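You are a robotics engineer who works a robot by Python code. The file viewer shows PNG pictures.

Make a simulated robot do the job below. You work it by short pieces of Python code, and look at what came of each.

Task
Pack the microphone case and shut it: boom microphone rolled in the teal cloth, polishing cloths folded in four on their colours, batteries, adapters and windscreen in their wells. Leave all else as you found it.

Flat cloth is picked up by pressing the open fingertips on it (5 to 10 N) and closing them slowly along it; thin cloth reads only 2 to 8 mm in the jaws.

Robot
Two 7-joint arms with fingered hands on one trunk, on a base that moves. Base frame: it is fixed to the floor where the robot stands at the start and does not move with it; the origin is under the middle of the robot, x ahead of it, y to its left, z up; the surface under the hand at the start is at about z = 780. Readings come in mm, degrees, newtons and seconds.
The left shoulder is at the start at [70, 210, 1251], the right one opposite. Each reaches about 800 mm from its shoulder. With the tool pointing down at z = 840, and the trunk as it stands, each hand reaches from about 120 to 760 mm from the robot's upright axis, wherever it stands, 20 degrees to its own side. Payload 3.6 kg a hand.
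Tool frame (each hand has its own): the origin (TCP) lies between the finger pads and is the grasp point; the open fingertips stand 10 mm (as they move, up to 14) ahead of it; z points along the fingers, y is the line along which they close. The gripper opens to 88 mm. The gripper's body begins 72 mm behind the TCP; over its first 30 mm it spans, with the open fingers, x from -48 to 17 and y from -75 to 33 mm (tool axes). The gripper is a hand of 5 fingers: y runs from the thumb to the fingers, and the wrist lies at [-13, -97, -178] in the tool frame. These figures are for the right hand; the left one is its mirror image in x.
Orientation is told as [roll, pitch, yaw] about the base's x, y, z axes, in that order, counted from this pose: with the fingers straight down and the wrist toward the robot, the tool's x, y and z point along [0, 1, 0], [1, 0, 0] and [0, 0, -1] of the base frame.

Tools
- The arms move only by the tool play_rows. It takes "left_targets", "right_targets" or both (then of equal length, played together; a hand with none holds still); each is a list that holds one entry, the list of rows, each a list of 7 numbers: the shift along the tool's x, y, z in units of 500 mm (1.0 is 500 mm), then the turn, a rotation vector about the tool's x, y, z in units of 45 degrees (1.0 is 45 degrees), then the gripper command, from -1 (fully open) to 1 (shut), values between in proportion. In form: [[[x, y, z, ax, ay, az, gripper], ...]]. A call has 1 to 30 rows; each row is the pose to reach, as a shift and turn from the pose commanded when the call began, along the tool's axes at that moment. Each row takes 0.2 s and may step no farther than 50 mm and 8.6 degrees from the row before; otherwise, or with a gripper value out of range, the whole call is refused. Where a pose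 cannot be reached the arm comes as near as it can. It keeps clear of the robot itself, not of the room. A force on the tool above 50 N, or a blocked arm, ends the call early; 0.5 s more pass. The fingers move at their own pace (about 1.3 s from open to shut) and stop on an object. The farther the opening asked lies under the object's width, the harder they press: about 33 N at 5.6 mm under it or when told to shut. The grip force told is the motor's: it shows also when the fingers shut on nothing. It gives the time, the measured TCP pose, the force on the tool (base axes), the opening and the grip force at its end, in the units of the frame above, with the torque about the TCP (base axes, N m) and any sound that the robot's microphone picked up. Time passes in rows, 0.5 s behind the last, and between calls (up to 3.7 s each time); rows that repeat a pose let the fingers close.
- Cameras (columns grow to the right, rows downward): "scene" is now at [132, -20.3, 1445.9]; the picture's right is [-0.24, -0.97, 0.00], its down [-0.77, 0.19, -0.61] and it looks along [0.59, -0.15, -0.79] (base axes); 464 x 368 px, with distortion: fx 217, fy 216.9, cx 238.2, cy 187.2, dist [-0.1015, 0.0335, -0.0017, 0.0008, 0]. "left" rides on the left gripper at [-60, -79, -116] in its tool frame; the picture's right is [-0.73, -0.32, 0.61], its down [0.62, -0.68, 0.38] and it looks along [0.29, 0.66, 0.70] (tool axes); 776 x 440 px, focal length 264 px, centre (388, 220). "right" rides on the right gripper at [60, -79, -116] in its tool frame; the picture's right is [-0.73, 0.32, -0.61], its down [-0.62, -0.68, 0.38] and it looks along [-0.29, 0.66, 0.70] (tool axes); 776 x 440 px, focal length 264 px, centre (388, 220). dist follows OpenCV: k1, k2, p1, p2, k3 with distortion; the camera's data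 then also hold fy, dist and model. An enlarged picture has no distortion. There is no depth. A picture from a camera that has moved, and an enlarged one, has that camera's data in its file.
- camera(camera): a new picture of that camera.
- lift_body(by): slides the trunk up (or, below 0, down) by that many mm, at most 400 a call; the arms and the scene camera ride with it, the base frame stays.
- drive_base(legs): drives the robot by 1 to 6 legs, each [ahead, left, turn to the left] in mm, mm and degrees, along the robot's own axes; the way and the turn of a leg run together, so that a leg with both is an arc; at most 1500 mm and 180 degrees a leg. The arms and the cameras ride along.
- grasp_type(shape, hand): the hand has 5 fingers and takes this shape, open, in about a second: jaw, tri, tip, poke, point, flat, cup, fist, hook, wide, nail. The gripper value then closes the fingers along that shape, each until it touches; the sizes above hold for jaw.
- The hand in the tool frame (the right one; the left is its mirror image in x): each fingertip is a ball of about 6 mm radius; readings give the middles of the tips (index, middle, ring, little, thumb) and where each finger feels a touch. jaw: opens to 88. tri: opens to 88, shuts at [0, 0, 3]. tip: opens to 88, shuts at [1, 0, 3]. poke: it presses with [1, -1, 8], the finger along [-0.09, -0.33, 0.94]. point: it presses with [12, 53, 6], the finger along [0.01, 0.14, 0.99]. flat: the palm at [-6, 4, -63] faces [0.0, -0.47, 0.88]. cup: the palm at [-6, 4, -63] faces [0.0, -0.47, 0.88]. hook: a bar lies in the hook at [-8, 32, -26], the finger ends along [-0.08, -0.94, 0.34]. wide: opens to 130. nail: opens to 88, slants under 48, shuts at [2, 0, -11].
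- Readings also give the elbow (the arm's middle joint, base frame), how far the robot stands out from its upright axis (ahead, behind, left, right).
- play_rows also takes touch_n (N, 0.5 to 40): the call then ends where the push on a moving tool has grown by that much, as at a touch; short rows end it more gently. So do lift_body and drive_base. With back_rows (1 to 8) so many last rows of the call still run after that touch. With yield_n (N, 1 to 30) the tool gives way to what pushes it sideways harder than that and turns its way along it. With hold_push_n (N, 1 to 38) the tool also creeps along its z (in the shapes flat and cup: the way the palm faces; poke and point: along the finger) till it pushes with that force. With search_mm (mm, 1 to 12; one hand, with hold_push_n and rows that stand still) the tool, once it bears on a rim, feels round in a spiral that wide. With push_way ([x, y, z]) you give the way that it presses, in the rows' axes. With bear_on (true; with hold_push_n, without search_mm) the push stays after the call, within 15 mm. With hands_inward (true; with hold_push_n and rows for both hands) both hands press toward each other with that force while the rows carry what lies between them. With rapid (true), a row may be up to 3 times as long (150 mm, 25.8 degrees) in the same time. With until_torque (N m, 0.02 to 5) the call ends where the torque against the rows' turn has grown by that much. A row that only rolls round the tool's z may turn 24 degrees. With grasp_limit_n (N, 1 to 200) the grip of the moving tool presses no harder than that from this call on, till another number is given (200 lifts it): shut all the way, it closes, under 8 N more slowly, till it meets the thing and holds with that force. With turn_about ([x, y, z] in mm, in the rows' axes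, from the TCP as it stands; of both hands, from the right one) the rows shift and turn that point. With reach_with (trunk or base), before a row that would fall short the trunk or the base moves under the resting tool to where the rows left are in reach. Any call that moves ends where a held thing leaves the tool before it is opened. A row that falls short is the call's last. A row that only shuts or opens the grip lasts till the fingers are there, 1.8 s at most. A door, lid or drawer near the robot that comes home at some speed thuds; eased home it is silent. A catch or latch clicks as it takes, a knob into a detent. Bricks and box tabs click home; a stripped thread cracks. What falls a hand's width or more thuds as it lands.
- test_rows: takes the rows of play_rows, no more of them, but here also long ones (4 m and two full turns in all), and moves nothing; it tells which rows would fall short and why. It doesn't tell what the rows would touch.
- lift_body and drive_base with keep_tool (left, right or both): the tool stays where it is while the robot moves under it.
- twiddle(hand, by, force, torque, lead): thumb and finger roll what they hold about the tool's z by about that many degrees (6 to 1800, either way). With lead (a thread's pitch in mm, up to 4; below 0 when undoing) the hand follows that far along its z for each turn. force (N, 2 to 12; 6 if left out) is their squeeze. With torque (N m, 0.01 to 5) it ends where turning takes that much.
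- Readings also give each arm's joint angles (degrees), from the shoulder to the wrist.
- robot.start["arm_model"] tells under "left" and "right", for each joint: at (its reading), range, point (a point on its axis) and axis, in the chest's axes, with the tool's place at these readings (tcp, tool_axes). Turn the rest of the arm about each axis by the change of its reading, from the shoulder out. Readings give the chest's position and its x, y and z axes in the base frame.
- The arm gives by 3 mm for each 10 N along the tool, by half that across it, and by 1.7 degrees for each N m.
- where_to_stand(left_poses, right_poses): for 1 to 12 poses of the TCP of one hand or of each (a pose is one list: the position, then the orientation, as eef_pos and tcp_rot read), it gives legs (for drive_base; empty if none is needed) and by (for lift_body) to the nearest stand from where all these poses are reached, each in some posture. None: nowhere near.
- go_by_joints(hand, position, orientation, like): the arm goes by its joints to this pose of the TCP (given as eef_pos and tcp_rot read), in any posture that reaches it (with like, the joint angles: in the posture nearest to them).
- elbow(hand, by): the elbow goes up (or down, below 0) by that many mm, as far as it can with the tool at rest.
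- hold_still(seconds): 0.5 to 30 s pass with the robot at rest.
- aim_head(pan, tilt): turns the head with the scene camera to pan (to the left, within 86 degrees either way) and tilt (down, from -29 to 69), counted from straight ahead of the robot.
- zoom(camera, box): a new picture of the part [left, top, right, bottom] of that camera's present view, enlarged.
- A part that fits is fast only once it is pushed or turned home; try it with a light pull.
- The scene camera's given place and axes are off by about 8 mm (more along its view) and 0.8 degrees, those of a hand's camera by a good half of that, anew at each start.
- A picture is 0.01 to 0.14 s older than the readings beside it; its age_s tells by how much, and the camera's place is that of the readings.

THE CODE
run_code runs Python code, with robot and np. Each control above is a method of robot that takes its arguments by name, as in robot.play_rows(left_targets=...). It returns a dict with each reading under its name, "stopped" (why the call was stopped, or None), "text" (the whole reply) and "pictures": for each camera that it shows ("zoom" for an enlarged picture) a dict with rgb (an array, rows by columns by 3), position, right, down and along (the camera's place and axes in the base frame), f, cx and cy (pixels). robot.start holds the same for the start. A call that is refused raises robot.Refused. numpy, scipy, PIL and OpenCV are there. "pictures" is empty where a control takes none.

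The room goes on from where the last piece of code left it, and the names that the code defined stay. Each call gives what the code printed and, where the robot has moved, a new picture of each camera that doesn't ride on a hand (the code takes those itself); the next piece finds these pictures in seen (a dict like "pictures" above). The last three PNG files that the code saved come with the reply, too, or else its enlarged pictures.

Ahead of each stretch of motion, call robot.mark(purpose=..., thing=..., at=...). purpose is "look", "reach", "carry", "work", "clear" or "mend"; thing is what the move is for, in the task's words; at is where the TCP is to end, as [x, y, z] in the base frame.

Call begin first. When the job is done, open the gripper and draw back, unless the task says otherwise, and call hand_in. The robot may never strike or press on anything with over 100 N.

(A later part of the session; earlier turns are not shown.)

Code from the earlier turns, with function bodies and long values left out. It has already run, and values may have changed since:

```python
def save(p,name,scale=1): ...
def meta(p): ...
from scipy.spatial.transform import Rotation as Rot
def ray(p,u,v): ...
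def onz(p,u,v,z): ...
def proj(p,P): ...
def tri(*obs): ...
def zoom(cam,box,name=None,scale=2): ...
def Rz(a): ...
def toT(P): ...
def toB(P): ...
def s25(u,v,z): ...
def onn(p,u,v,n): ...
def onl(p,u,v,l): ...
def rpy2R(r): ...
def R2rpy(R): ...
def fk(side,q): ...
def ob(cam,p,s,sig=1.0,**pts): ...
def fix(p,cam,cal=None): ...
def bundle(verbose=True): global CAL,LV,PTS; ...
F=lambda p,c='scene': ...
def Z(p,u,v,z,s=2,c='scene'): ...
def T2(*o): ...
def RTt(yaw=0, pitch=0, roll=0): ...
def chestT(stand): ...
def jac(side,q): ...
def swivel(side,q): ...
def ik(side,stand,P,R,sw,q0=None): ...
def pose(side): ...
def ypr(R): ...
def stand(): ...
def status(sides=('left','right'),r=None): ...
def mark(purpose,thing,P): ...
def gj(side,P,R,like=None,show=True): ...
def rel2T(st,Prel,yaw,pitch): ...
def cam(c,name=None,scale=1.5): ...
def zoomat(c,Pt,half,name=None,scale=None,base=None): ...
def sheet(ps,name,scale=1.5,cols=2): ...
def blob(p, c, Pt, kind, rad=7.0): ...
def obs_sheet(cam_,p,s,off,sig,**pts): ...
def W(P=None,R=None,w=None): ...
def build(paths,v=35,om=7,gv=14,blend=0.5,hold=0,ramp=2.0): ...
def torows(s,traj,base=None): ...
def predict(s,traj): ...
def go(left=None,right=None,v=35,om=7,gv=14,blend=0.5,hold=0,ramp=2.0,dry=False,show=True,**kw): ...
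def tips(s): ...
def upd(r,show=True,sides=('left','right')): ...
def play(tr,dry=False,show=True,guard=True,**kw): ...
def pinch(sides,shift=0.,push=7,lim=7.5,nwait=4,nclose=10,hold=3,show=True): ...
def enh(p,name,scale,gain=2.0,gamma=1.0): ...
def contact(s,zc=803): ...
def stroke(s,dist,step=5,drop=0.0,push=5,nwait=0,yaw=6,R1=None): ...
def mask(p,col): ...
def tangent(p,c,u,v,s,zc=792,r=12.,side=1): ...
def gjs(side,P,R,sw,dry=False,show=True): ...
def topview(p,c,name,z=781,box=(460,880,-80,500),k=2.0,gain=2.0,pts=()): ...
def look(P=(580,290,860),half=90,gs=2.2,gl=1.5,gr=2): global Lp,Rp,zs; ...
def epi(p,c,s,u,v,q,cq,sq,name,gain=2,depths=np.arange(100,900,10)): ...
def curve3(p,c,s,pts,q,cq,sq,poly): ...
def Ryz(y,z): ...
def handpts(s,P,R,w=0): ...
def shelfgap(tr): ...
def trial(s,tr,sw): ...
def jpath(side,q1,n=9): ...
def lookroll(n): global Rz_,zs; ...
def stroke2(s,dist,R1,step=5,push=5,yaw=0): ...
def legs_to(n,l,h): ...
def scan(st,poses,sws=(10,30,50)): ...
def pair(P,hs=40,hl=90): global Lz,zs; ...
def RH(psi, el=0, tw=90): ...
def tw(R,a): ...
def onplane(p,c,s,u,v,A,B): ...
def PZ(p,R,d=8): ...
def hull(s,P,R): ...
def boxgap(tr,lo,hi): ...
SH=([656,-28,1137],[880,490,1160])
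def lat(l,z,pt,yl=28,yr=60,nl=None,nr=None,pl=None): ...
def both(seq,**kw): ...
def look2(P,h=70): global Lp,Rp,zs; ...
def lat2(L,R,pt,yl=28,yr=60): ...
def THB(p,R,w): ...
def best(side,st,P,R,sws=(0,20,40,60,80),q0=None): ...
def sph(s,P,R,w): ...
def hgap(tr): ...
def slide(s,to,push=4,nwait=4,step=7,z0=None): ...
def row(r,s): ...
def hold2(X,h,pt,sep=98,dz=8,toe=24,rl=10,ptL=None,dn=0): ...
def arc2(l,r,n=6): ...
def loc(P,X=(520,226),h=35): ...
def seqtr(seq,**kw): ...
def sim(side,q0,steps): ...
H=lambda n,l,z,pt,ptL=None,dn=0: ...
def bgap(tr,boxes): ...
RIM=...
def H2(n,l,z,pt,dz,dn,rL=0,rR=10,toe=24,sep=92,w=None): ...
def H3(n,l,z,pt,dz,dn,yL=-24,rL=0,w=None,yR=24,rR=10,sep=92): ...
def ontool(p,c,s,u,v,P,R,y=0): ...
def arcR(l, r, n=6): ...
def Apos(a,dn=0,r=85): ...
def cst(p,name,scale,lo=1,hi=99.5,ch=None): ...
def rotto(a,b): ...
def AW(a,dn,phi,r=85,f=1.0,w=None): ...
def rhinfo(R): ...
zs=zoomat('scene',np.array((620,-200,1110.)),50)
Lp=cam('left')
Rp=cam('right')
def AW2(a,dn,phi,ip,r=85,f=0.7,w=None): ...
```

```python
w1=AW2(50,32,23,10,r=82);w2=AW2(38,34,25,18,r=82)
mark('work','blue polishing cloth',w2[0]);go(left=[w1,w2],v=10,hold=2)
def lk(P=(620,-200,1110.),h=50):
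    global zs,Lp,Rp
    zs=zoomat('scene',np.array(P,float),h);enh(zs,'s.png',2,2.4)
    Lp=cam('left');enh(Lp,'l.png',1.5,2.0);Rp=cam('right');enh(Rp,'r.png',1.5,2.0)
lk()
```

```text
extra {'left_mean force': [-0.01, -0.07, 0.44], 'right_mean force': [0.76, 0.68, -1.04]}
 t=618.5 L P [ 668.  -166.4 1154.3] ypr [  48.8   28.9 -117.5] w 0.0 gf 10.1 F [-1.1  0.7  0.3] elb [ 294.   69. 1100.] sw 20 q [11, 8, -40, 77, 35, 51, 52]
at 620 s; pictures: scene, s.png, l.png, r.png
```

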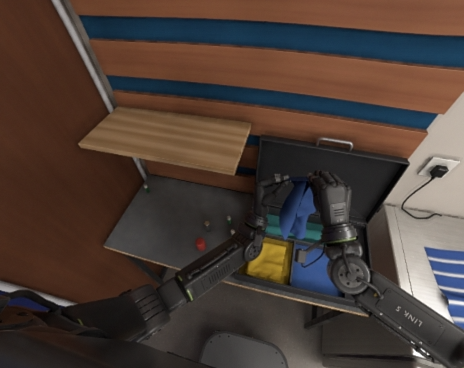

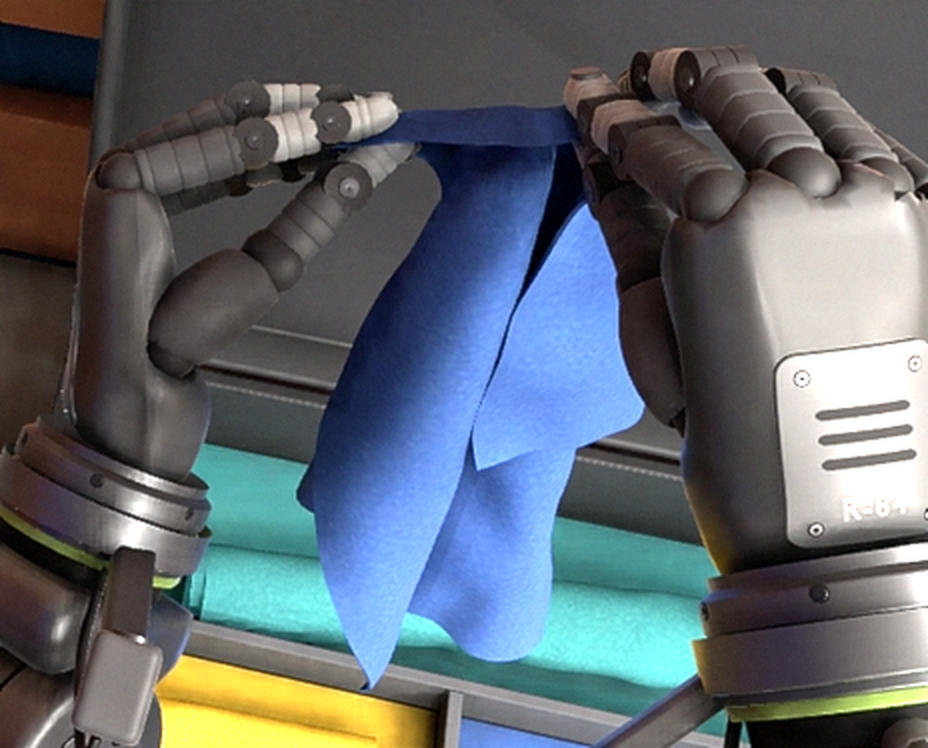

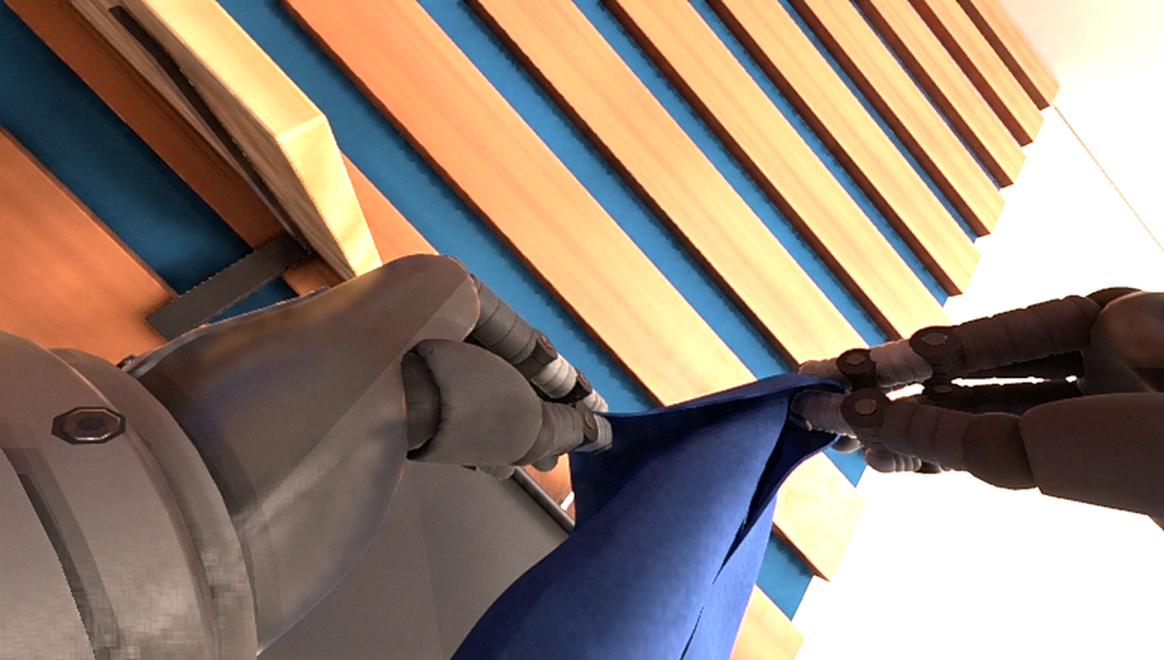

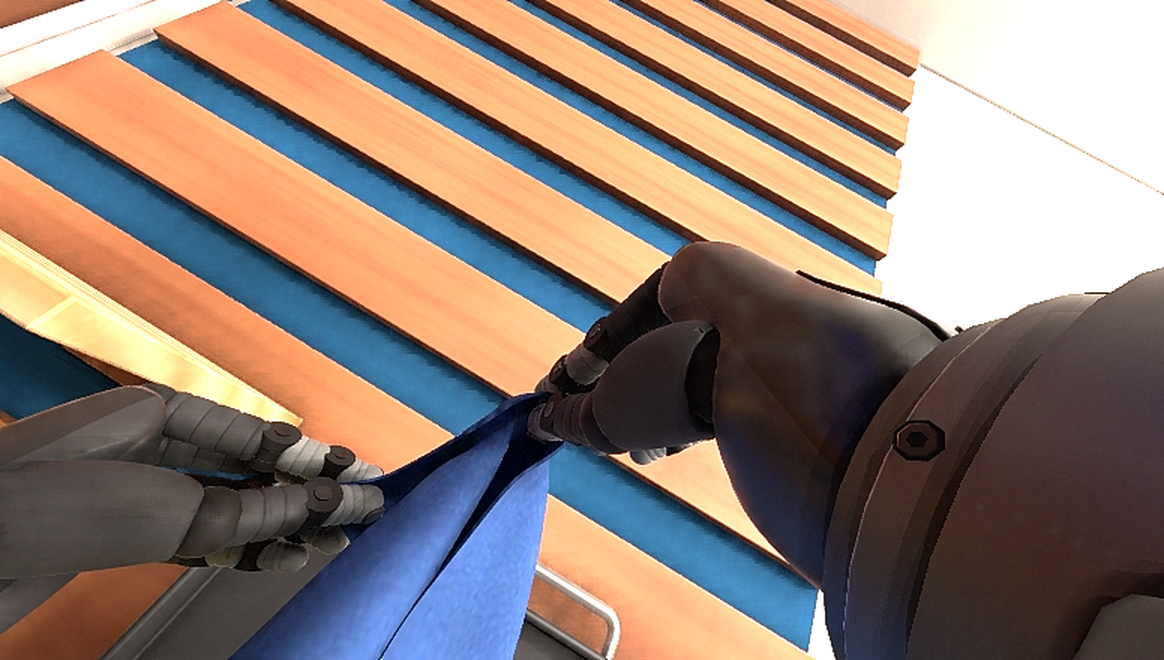

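```python
PR0,RR0=pose('right');Mp=PR0+4*RR0[:,2];print(Mp)
Mp=np.array([638.,-215.3,1214.2])
def AZ(a,az,R,r=83,w=None):
    p=Mp+r*np.array([np.sin(np.radians(a))*np.cos(np.radians(az)),np.sin(np.radians(a))*np.sin(np.radians(az)),-np.cos(np.radians(a))])
    x=PZ(p,R,4);return (x[0],x[1],w)
def RM(yaw,pitch,tw,p=None):
    R=RTt(yaw,pitch,0)@Rot.from_euler('z',tw,degrees=True).as_matrix();return PZ(Mp if p is None else p,R,4)
print(RM(22,76,0)[0],PR0)
def chk(seq,**kw):
    tr=seqtr(seq,**kw) if isinstance(seq,list) else seq
    print('n',len(next(iter(tr.values()))),'hgap',hgap(tr) )
    for s in tr:
        o=predict(s,tr[s]);print(' ',s,'err',o[:,4].max().round(1),'elb',o[-1,:4].round(),'q',o[-1,5:].round(),'qmin',o[:,5:].min(0).round(),'qmax',o[:,5:].max(0).round())
    return tr
for tw in(-50,):
  for yaw in (22,10):
    seq=[(AZ(58,75,RH(-62,12,60)),RM(22,76,tw/3)),(AZ(68,105,RH(-52,0,65)),RM((22+yaw)/2,76,2*tw/3)),(AZ(62,138,RH(-35,0,70)),RM(yaw,76,tw))]
    chk(seq)
    chk(seq+[(AZ(40,140,RH(-35,12,80)),RM(yaw,76,tw)),(AZ(18,140,RH(-35,25,85)),RM(yaw,76,tw))])
```

```text
[ 635.4 -217.3 1214.9]
[ 634.4 -216.8 1215.2] [ 631.8 -218.8 1215.9]
n 10 hgap (51, 8, (0, 5))
  left err 0.0 elb [  96.  -65. 1132.  -41.] q [-29. -19. -23. 117.  31.  13.  14.] qmin [-29. -19. -39.  79.  31.   3.  14.] qmax [ 11.  18. -19. 118.  42.  48.  51.]
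  right err 0.0 elb [ 336. -607. 1240.   74.] q [ 36.  54. -66. 123. -82. -18.  86.] qmin [ 21.  42. -66. 121. -85. -44.  86.] qmax [ 36.  54. -60. 123. -81. -18. 108.]
n 14 hgap (52, 8, (0, 5))
  left err 0.0 elb [ 193.  -27. 1097.  -20.] q [ -8. -11. -32.  86.  38.  46.  44.] qmin [-27. -18. -39.  80.  33.   2.  16.] qmax [ 11.  18. -19. 118.  43.  48.  51.]
  right err 0.0 elb [ 336. -607. 1240.   74.] q [ 36.  54. -66. 123. -82. -18.  86.] qmin [ 21.  42. -66. 122. -85. -44.  86.] qmax [ 36.  54. -60. 123. -81. -18. 108.]
n 10 hgap (48, 8, (0, 5))
  left err 0.0 elb [  96.  -65. 1132.  -41.] q [-29. -19. -23. 117.  31.  13.  14.] qmin [-29. -19. -39.  79.  31.   3.  14.] qmax [ 11.  18. -19. 118.  42.  48.  51.]
  right err 0.0 elb [ 343. -594. 1226.   70.] q [ 35.  50. -69. 127. -58. -33.  56.] qmin [ 21.  42. -69. 122. -83. -44.  56.] qmax [ 35.  50. -60. 127. -58. -33. 108.]
n 14 hgap (32, 13, (15, 15))
  left err 0.0 elb [ 193.  -27. 1097.  -20.] q [ -8. -11. -32.  86.  38.  46.  44.] qmin [-27. -18. -39.  80.  33.   2.  16.] qmax [ 11.  18. -19. 118.  43.  48.  51.]
  right err 0.0 elb [ 342. -593. 1226.   70.] q [ 35.  50. -69. 127. -58. -33.  56.] qmin [ 21.  42. -69. 122. -83. -44.  56.] qmax [ 35.  50. -60. 127. -58. -33. 108.]
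at 620 s; pictures: none, as the robot has not moved
```

```python
for yaw,az,psi in [(0,122,-52),(-5,118,-56),(5,128,-50)]:
    tw=-50
    seq=[(AZ(58,70,RH(-62,12,60)),RM(22+(yaw-22)/3,76,tw/3)),(AZ(68,95,RH(-60,3,62)),RM((22+2*yaw)/3,76,2*tw/3)),(AZ(62,az,RH(psi,3,68)),RM(yaw,76,tw))]
    print(yaw,az,psi);chk(seq)
    chk(seq+[(AZ(40,az,RH(psi,15,80)),RM(yaw,76,tw)),(AZ(18,az,RH(psi,25,85)),RM(yaw,76,tw))])
```

```text
0 122 -52
n 10 hgap (49, 9, (0, 5))
  left err 0.0 elb [ 147.   45. 1094.   -7.] q [-17.   2. -22. 117.  39.   7.  29.] qmin [-17.   2. -39.  79.  36.   7.  29.] qmax [ 11.  19. -22. 117.  42.  49.  51.]
  right err 0.0 elb [ 346. -571. 1202.   63.] q [ 33.  44. -69. 129. -53. -46.  43.] qmin [ 21.  41. -69. 122. -80. -46.  43.] qmax [ 33.  44. -60. 129. -53. -42. 107.]
n 14 hgap (50, 13, (15, 15))
  left err 0.0 elb [ 220.   48. 1088.    2.] q [ -2.   4. -38.  91.  45.  37.  54.] qmin [-16.   2. -39.  79.  36.   7.  31.] qmax [ 11.  19. -23. 116.  45.  48.  54.]
  right err 0.0 elb [ 345. -570. 1202.   63.] q [ 33.  44. -69. 129. -53. -46.  43.] qmin [ 21.  41. -69. 122. -80. -46.  43.] qmax [ 33.  44. -60. 129. -53. -42. 106.]
-5 118 -56
n 10 hgap (49, 9, (0, 5))
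  left err 0.0 elb [ 163.   72. 1092.    1.] q [-14.   7. -23. 116.  41.   6.  33.] qmin [-14.   7. -39.  79.  36.   6.  33.] qmax [ 11.  19. -23. 116.  42.  49.  51.]
  right err 0.0 elb [ 346. -555. 1188.   59.] q [ 31.  41. -68. 129. -53. -52.  38.] qmin [ 21.  41. -68. 122. -80. -52.  38.] qmax [ 31.  41. -60. 129. -53. -45. 106.]
n 14 hgap (48, 13, (15, 15))
  left err 0.0 elb [ 231.   66. 1089.    9.] q [ -0.   7. -40.  91.  46.  35.  57.] qmin [-13.   7. -40.  79.  36.   7.  34.] qmax [ 11.  19. -24. 115.  47.  48.  57.]
  right err 0.0 elb [ 346. -555. 1188.   59.] q [ 31.  41. -68. 129. -53. -52.  38.] qmin [ 21.  41. -68. 122. -80. -52.  38.] qmax [ 31.  41. -60. 129. -53. -45. 106.]
5 128 -50
n 9 hgap (49, 7, (0, 5))
  left err 0.0 elb [ 136.   31. 1097.  -12.] q [-19.  -1. -23. 117.  38.   8.  27.] qmin [-19.  -1. -39.  79.  36.   7.  27.] qmax [ 11.  19. -23. 117.  42.  48.  51.]
  right err 0.0 elb [ 344. -583. 1214.   67.] q [ 34.  48. -69. 128. -55. -40.  49.] qmin [ 21.  42. -69. 122. -80. -45.  49.] qmax [ 34.  48. -60. 128. -55. -39. 107.]
n 13 hgap (49, 7, (0, 5))
  left err 0.0 elb [ 214.   38. 1088.   -1.] q [ -3.   2. -37.  90.  44.  37.  53.] qmin [-18.  -1. -39.  79.  36.   8.  27.] qmax [ 11.  19. -23. 116.  44.  48.  53.]
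  right err 0.0 elb [ 344. -583. 1214.   67.] q [ 34.  48. -69. 128. -55. -40.  49.] qmin [ 21.  42. -69. 122. -80. -45.  49.] qmax [ 34.  48. -60. 128. -55. -39. 107.]
at 620 s; pictures: none, as the robot has not moved
```

```python
yaw,az,psi,tw=0,122,-52,-50
seq=[(AZ(58,70,RH(-62,12,60)),RM(22+(yaw-22)/3,76,tw/3)),(AZ(70,95,RH(-60,3,62)),RM((22+2*yaw)/3,76,2*tw/3)),(AZ(64,az,RH(psi,3,68)),RM(yaw,76,tw))]
mark('work','blue polishing cloth',seq[-1][0][0]);play(seqtr(seq,v=20,hold=2));status()
lk((620,-200,1120),55)
```

```text
extra {'left_mean force': [-0.44, -0.09, -0.08], 'right_mean force': [-0.02, 0.4, -0.96]}
 t=622.1 L P [ 598.2 -149.8 1178.2] ypr [ 39.3  22.1 -92.9] w 0.0 gf 10.5 F [ 0.6  0.8 -0.2] elb [ 150.   42. 1095.] sw -7 q [-17, 2, -22, 117, 38, 6, 30]
 t=622.1 R P [ 635.9 -214.3 1217.1] ypr [ 78.1  38.8 -71.9] w 0.1 gf 9.9 F [-0.1 -0.1 -0.1] elb [ 346. -567. 1197.] sw 62 q [32, 44, -68, 128, -54, -46, 43]
 t=622.1 L P [ 598.2 -149.8 1178.2] ypr [ 39.3  22.1 -92.9] w 0.0 gf 10.5 F [ 0.6  0.8 -0.2] elb [ 150.   42. 1095.] sw -7 q [-17, 2, -22, 117, 38, 6, 30]
 t=622.1 R P [ 635.9 -214.3 1217.1] ypr [ 78.1  38.8 -71.9] w 0.1 gf 9.9 F [-0.1 -0.1 -0.1] elb [ 346. -567. 1197.] sw 62 q [32, 44, -68, 128, -54, -46, 43]
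at 625 s; pictures: scene, s.png, l.png, r.png
```

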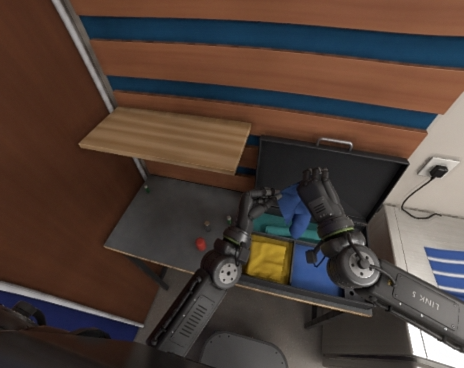

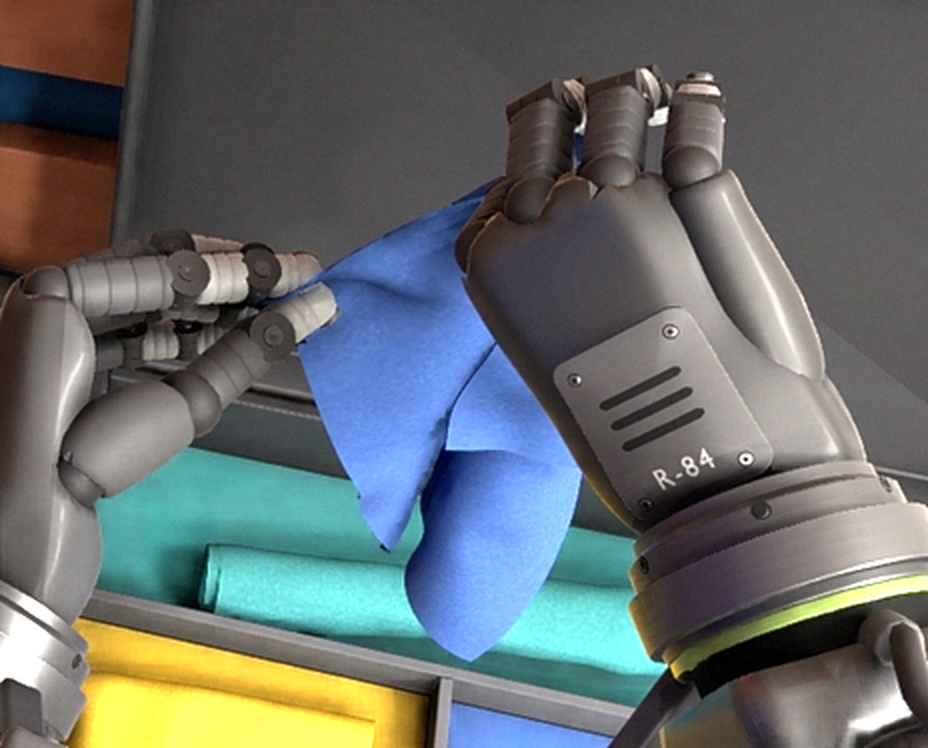

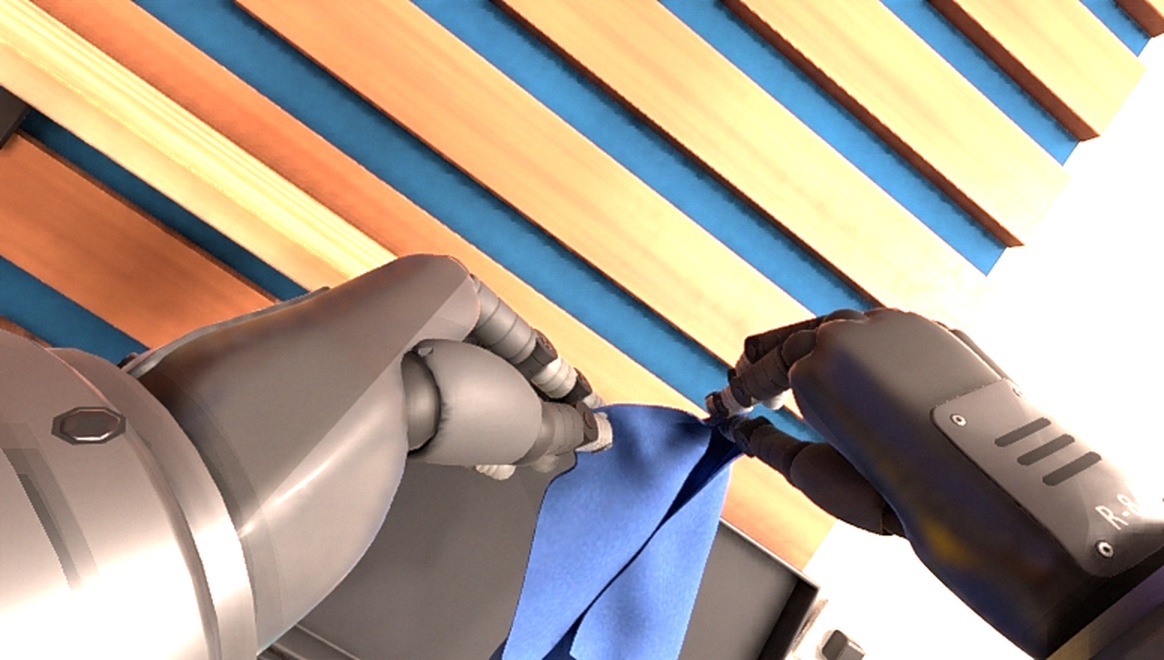

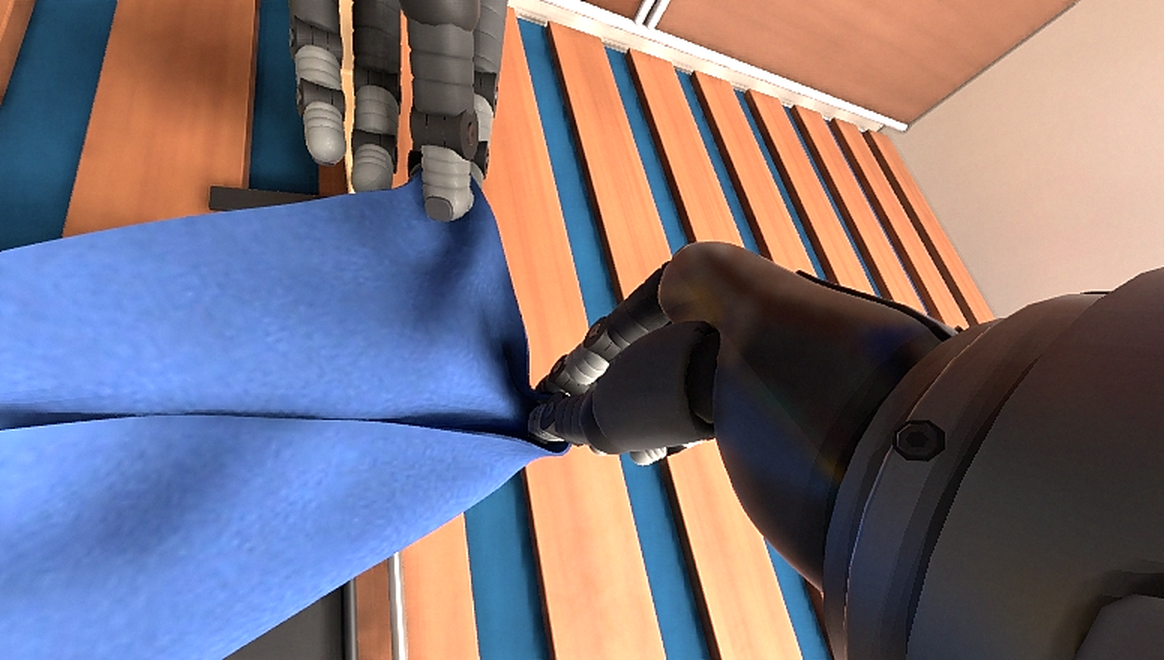

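```python
ws=[AZ(52,126,RH(-48,8,70),r=85),AZ(38,130,RH(-44,14,72),r=85)]
tr=build({'left':ws},v=10,hold=2);chk(tr)
mark('work','blue polishing cloth',ws[-1][0]);play(tr)
lk((620,-200,1110),50)
```

```text
n 9 hgap (43, 6, (15, 15))
  left err 0.0 elb [ 166.   22. 1091.  -12.] q [-13.  -2. -30. 101.  36.  31.  36.] qmin [-17.  -2. -30. 101.  36.   7.  30.] qmax [-13.   1. -22. 117.  38.  31.  36.]
  extra {'left_mean force': [0.11, 0.39, 0.05], 'right_mean force': [0.12, 0.18, -0.51]}
 t=627.3 L P [ 601.6 -172.  1146.4] ypr [  50.4   17.2 -104.9] w 0.0 gf 10.0 F [-0.4 -0.6  1.2] elb [ 169.   21. 1093.] sw -12 q [-13, -2, -30, 100, 36, 31, 36]
at 627 s; pictures: scene, s.png, l.png, r.png
```

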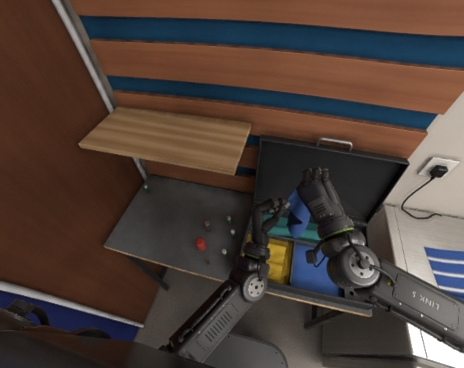

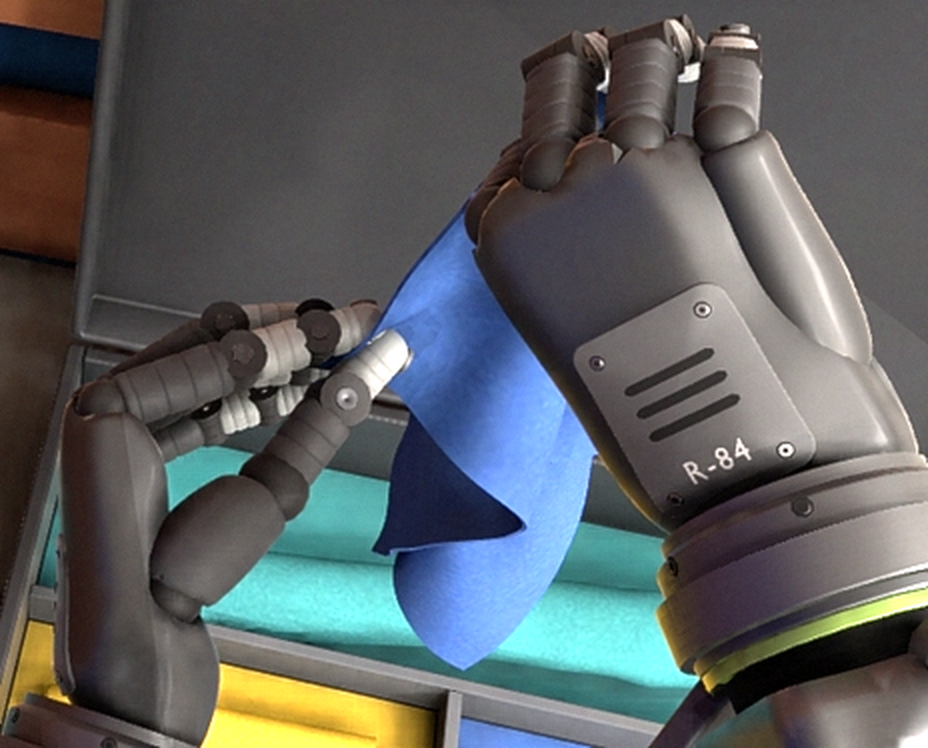

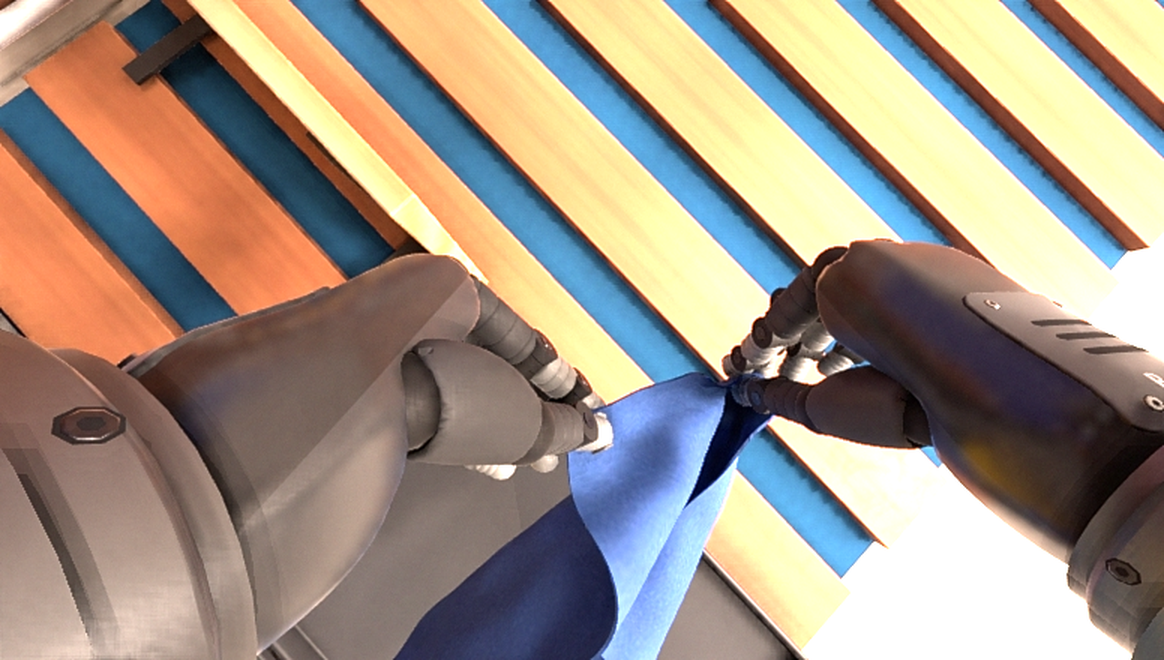

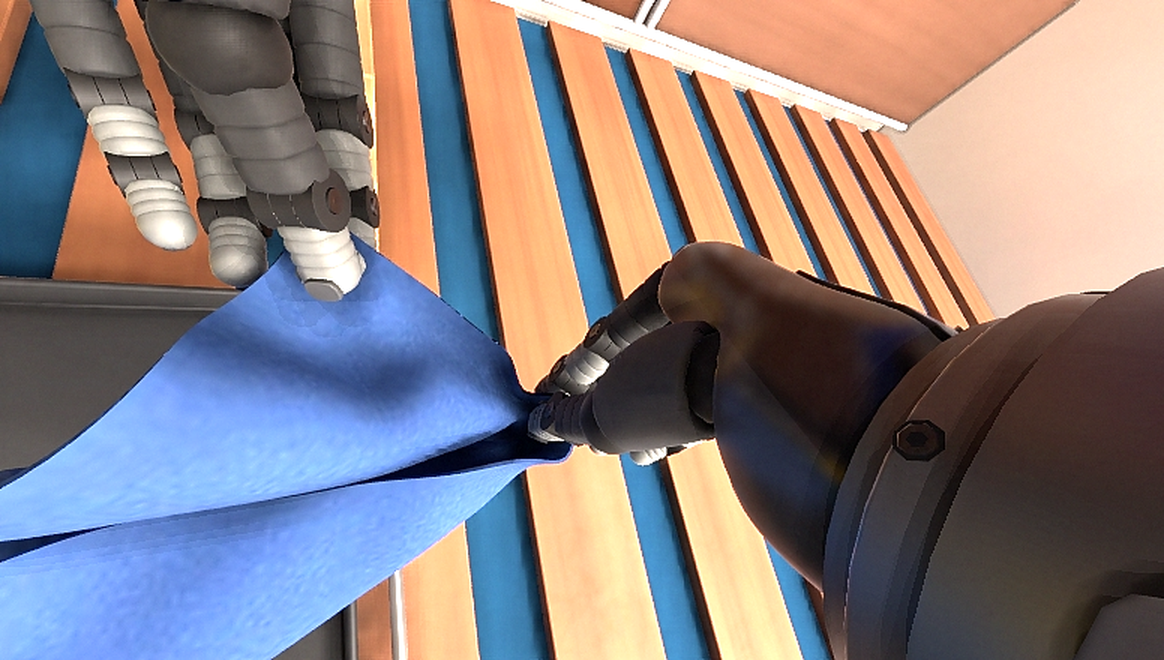

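```python
PL,RL=pose('left')
a=AZ(27,130,RH(-46,16,76),r=86)
back=W(a[0]-45*a[1][:,2]+[0,0,-12],RH(-52,12,80),30)
Rv=RH(-58,8,85);view=W(np.array([632,-205,955.])-85*Rv[:,2],Rv,50)
r0=RM(0,76,-50);r1=RM(20,76,-50)
seq=[(a,r0),((a[0],a[1],26),r0),(back,r0),(view,r1)]
tr=chk(seq,v=30,hold=1);print(bgap(tr,RIM))
```

```text
n 13 hgap (40, 1, (15, 15))
  left err 0.0 elb [ 235.   96. 1093.   26.] q [  1.  13. -45.  62.  36.  48.  71.] qmin [-14.  -2. -45.  62.  36.  27.  37.] qmax [  1.  14. -30. 102.  41.  48.  71.]
  right err 0.0 elb [ 323. -600. 1219.   69.] q [ 29.  52. -59. 123. -76. -16.  76.] qmin [ 29.  44. -68. 123. -76. -46.  43.] qmax [ 32.  52. -59. 129. -54. -16.  76.]
{'left': (29.3, 11.0, 0.0, 13.0), 'right': (282.1, 2.0, 0.0, 15.0)}
at 627 s; pictures: none, as the robot has not moved
```

```python
view=W(np.array([632,-205,985.])-85*Rv[:,2],Rv,50)
r1=RM(20,76,-50,Mp+[0,0,25])
seq=[(a,r0),((a[0],a[1],26),r0),(back,r0),(view,r1)]
tr=chk(seq,v=30,hold=2);print(bgap(tr,RIM))
mark('reach','blue polishing cloth',view[0]);play(tr);status()
Mp=Mp+[0,0,25]
lk((620,-200,1080),55)
```

```text
n 13 hgap (40, 1, (15, 15))
  left err 0.0 elb [ 218.  110. 1094.   24.] q [ -2.  16. -43.  73.  38.  42.  67.] qmin [-14.  -2. -43.  73.  37.  27.  37.] qmax [ -2.  16. -30. 102.  41.  42.  67.]
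  right err 0.0 elb [ 331. -606. 1233.   70.] q [ 33.  53. -60. 127. -63. -17.  66.] qmin [ 31.  44. -68. 127. -63. -46.  43.] qmax [ 34.  53. -60. 129. -54. -17.  66.]
{'left': (58.8, 10.0, 0.0, 13.0), 'right': (282.1, 2.0, 0.0, 15.0)}
  extra {'left_mean force': [-0.59, -0.01, -0.03], 'right_mean force': [-0.08, -0.02, -0.53]}
 t=630.2 L P [ 586.4 -134.1  972.3] ypr [ 32.8   5.1 -98. ] w 48.4 gf 0.1 F [ 0.4 -0.2  0.2] elb [ 222.  109. 1095.] sw 24 q [-2, 16, -42, 73, 38, 42, 67]
 t=630.2 R P [ 633.8 -215.3 1239. ] ypr [ 98.8  38.9 -72.2] w 0.1 gf 10.0 F [-0.4  0.7 -0.5] elb [ 332. -605. 1235.] sw 70 q [32, 53, -59, 126, -65, -17, 68]
 t=630.2 L P [ 586.4 -134.1  972.3] ypr [ 32.8   5.1 -98. ] w 48.4 gf 0.1 F [ 0.4 -0.2  0.2] elb [ 222.  109. 1095.] sw 24 q [-2, 16, -42, 73, 38, 42, 67]
 t=630.2 R P [ 633.8 -215.3 1239. ] ypr [ 98.8  38.9 -72.2] w 0.1 gf 10.0 F [-0.4  0.7 -0.5] elb [ 332. -605. 1235.] sw 70 q [32, 53, -59, 126, -65, -17, 68]
at 632 s; pictures: scene, s.png, l.png, r.png
```

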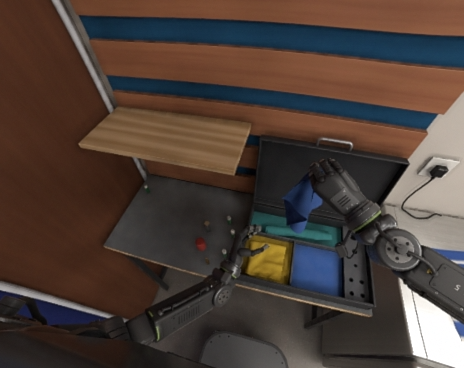

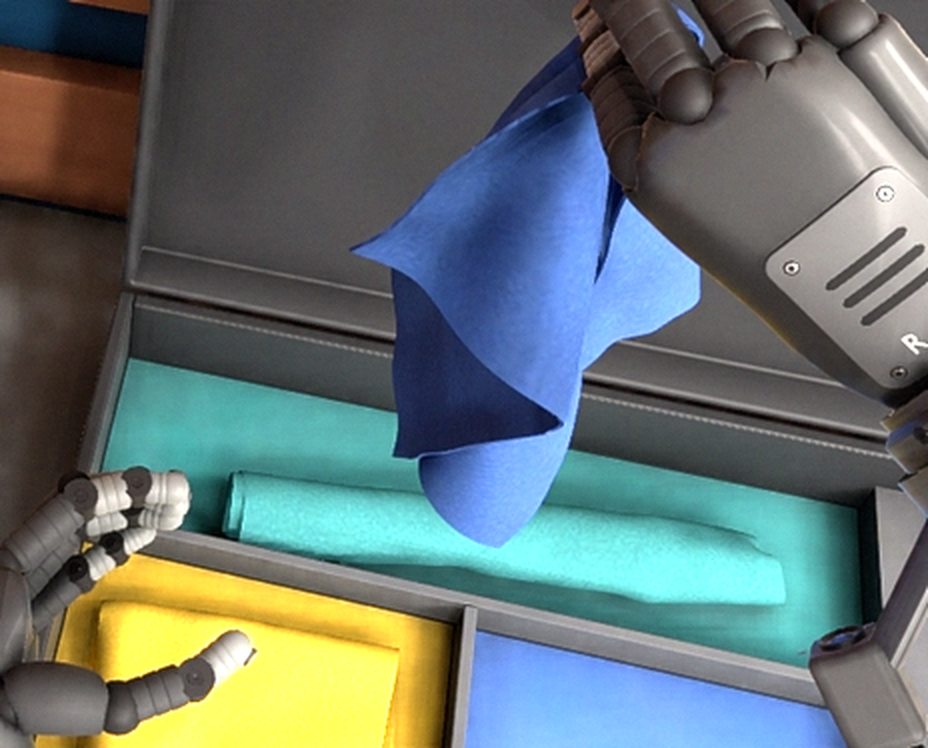

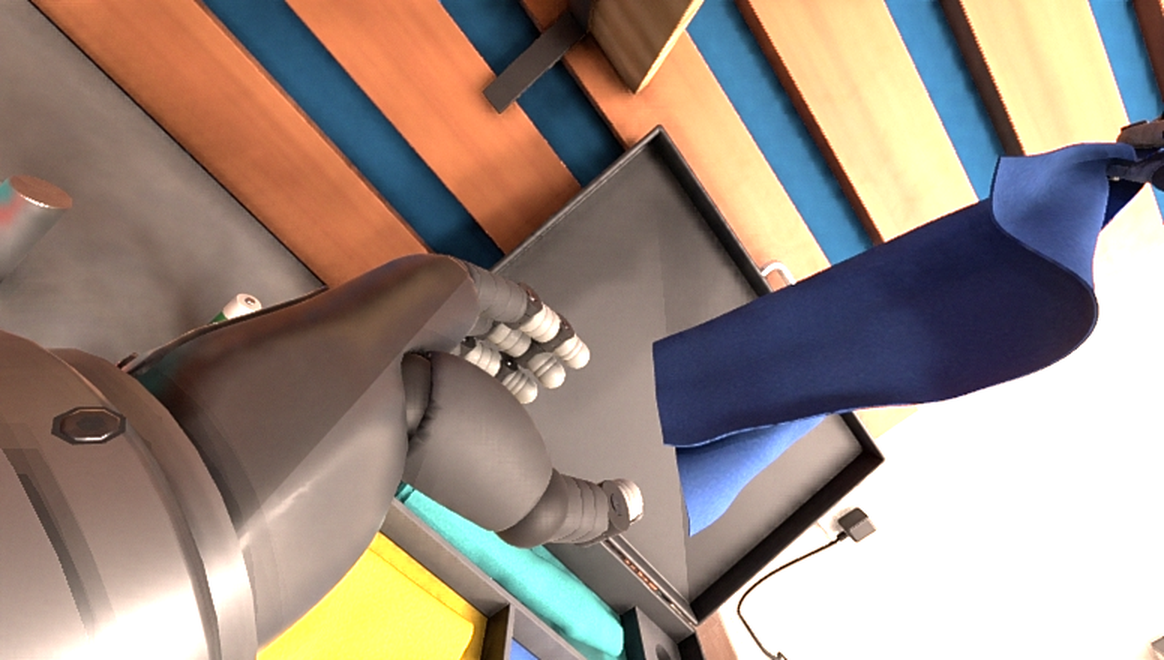

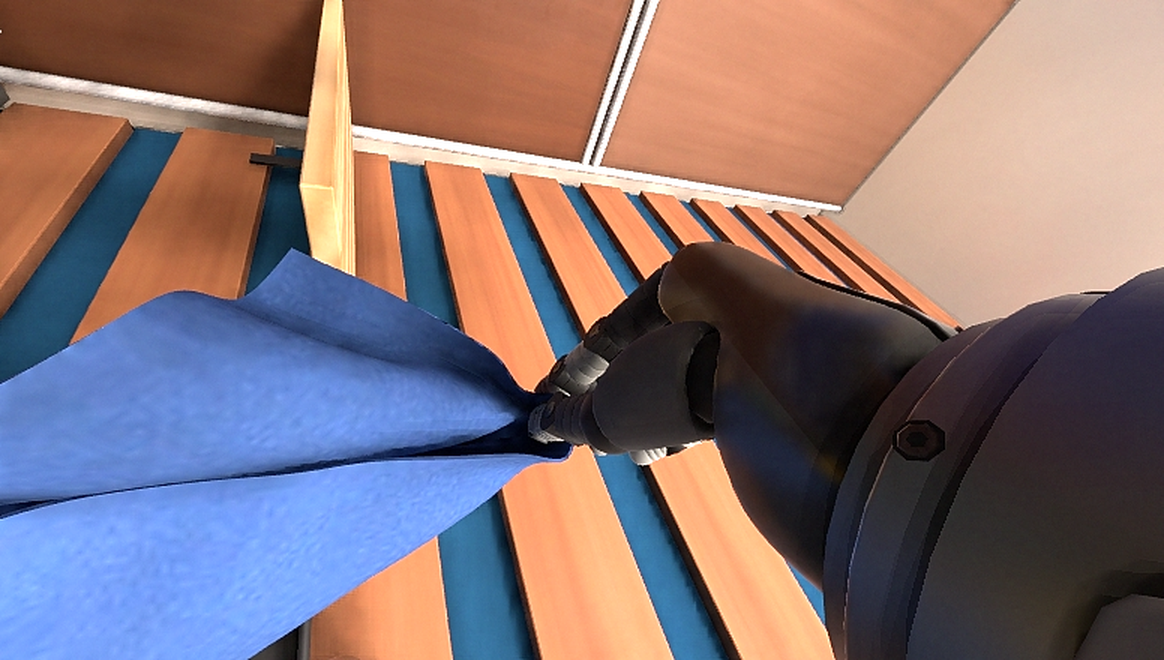

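```python
print('A',T2((zs,'scene',2,352,248),(Lp,'left',1.5,1000,157),(Rp,'right',1.5,292,248)))
print('B',T2((zs,'scene',2,394,456),(Lp,'left',1.5,665,443)))
print('C',T2((zs,'scene',2,497,547),(Lp,'left',1.5,691,535)))
print('crest',T2((zs,'scene',2,562,426),(Lp,'left',1.5,1095,330)))
print(curve3(Lp,'left',1.5,[(664,420),(660,390),(656,360),(653,343)],zs,'scene',2,[(394,456),(398,430),(392,380),(396,330),(392,268)]).round())
print(curve3(Lp,'left',1.5,[(688,520),(683,490),(678,460)],zs,'scene',2,[(497,547),(465,532),(435,503),(420,475),(420,458)]).round())
lz=zoom('left',[400,200,600,380]);enh(lz,'l.png',1.5,3.0)
print(Mp)
```

```text
A (array([ 605.8, -159.9, 1150. ]), [1.4, 1.3, 0.9])
B (array([ 640.9, -196.4,  977.7]), [2.9, 2.9])
C (array([ 623. , -239.4,  958.4]), [2.1, 2.1])
crest (array([ 575.9, -224. , 1129.6]), [2.8, 2.8])
[[ 650. -194.  983.    0.]
 [ 671. -188.  991.    0.]
 [ 700. -184.  999.    0.]
 [ 712. -180. 1004.    3.]]
[[ 624. -234.  961.    0.]
 [ 626. -219.  970.    0.]
 [ 633. -207.  977.    0.]]
[ 638.  -215.3 1239.2]
at 632 s; pictures: l.png
```

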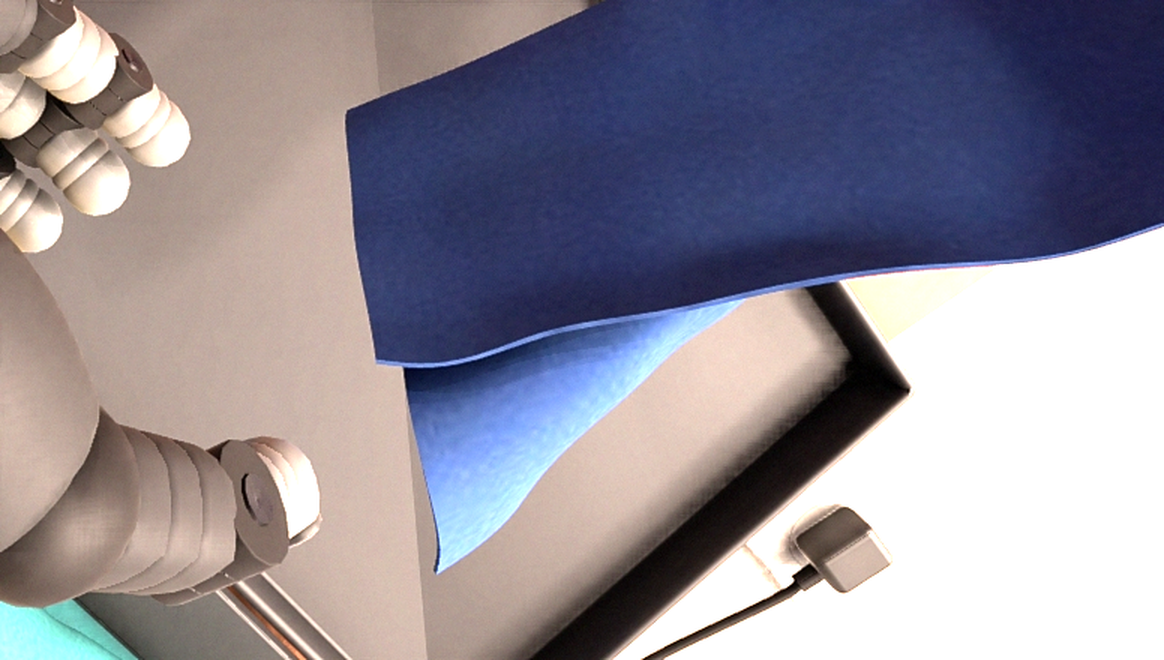

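```python
for M1,yaw,tw in [((620,-300,1240),70,-20),((620,-300,1240),78,0),((590,-300,1240),78,-10),((590,-260,1240),78,-10)]:
    M1=np.array(M1,float);az=np.radians(yaw-8);Np=M1+[80*np.cos(az),80*np.sin(az),-232]
    Rv=RH(-88,10,85);pre=W(Np-60*Rv[:,2],Rv,56)
    print(M1,yaw,tw,Np.round());tr=build({'left':[pre],'right':[RM(yaw,76,tw,M1)]},v=30);chk(tr);print(bgap(tr,RIM+[SH]))
```

```text
[ 620. -300. 1240.] 70 -20 [ 658. -229. 1008.]
n 10 hgap (214, 0, (4, 15))
  left err 0.0 elb [ 362.  117. 1137.   64.] q [ 29.  18. -69.  51.  25.  49. 106.] qmin [ -2.  16. -69.  51.  25.  41.  68.] qmax [ 29.  21. -43.  73.  38.  49. 106.]
  right err 1.6 elb [ 305. -549. 1160.   42.] q [ 16.  36. -12.  95. -34.  67.  74.] qmin [  7.  36. -57.  95. -82. -14.  69.] qmax [ 31.  53. -12. 126. -34.  67.  83.]
{'left': (52.7, 3.0, 0.0, 14.0), 'right': (191.2, 0.0, 6.0, 0.0)}
[ 620. -300. 1240.] 78 0 [ 647. -225. 1008.]
n 12 hgap (214, 0, (4, 15))
  left err 0.0 elb [ 354.  127. 1136.   64.] q [ 27.  20. -68.  54.  26.  48. 105.] qmin [ -2.  16. -68.  54.  26.  41.  68.] qmax [ 27.  22. -43.  73.  38.  48. 105.]
  right err 0.9 elb [ 300. -549. 1158.   43.] q [ 15.  36. -13.  95. -31.  62.  90.] qmin [  8.  36. -57.  95. -79. -15.  71.] qmax [ 31.  53. -12. 126. -31.  62.  90.]
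{'left': (54.4, 4.0, 0.0, 14.0), 'right': (190.7, 0.0, 6.0, 0.0)}
[ 590. -300. 1240.] 78 -10 [ 617. -225. 1008.]
n 11 hgap (215, 0, (4, 15))
  left err 0.0 elb [ 331.  145. 1130.   62.] q [ 22.  24. -67.  62.  26.  46. 101.] qmin [ -2.  16. -67.  62.  26.  41.  68.] qmax [ 22.  24. -43.  73.  38.  46. 101.]
  right err 1.3 elb [ 287. -542. 1149.   40.] q [ 11.  34.  -8.  98. -35.  69.  86.] qmin [  5.  33. -57.  98. -86. -14.  72.] qmax [ 31.  53.  -7. 126. -35.  69.  90.]
{'left': (58.1, 3.0, 0.0, 14.0), 'right': (191.0, 0.0, 6.0, 0.0)}
[ 590. -260. 1240.] 78 -10 [ 617. -185. 1008.]
n 11 hgap (215, 0, (4, 15))
  left err 0.0 elb [ 327.  168. 1138.   69.] q [ 22.  28. -67.  63.  26.  49. 104.] qmin [ -2.  16. -67.  63.  26.  41.  68.] qmax [ 22.  28. -43.  73.  38.  49. 104.]
  right err 0.5 elb [ 293. -524. 1139.   37.] q [ 12.  30. -12. 101. -39.  65.  87.] qmin [  6.  30. -57. 101. -81. -14.  71.] qmax [ 31.  53. -11. 126. -39.  65.  87.]
{'left': (58.4, 0.0, 0.0, 13.0), 'right': (190.0, 0.0, 6.0, 0.0)}
at 632 s; pictures: none, as the robot has not moved
```

```python
Rg=RH(-28,14,85);G=np.array([655,-198,1003.])
ws=[W(G-52*Rg[:,2]+[0,6,-4],Rg,58),W(G,Rg,58)]
tr=build({'left':ws},v=22,hold=1);chk(tr);print(bgap(tr,RIM))
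mark('reach','blue polishing cloth',G);play(tr)
lk((630,-200,1040),50)
```

```text
n 10 hgap (110, 8, (15, 15))
  left err 0.0 elb [ 273.  -53. 1110.  -17.] q [  8. -16. -29.  45.  41.  63.  49.] qmin [ -5. -16. -41.  45.  38.  43.  49.] qmax [  8.  14. -29.  73.  41.  63.  66.]
{'left': (48.9, 7.0, 0.0, 14.0)}
 t=634.9 L P [ 654.7 -197.5 1003.3] ypr [  63.1    5.  -104.1] w 54.8 gf 0.1 F [ 0.7  0.9 -0.1] elb [ 327.  -10. 1115.] sw 29 q [20, -5, -69, 45, 86, 79, 41]
at 638 s; pictures: scene, s.png, l.png, r.png
```

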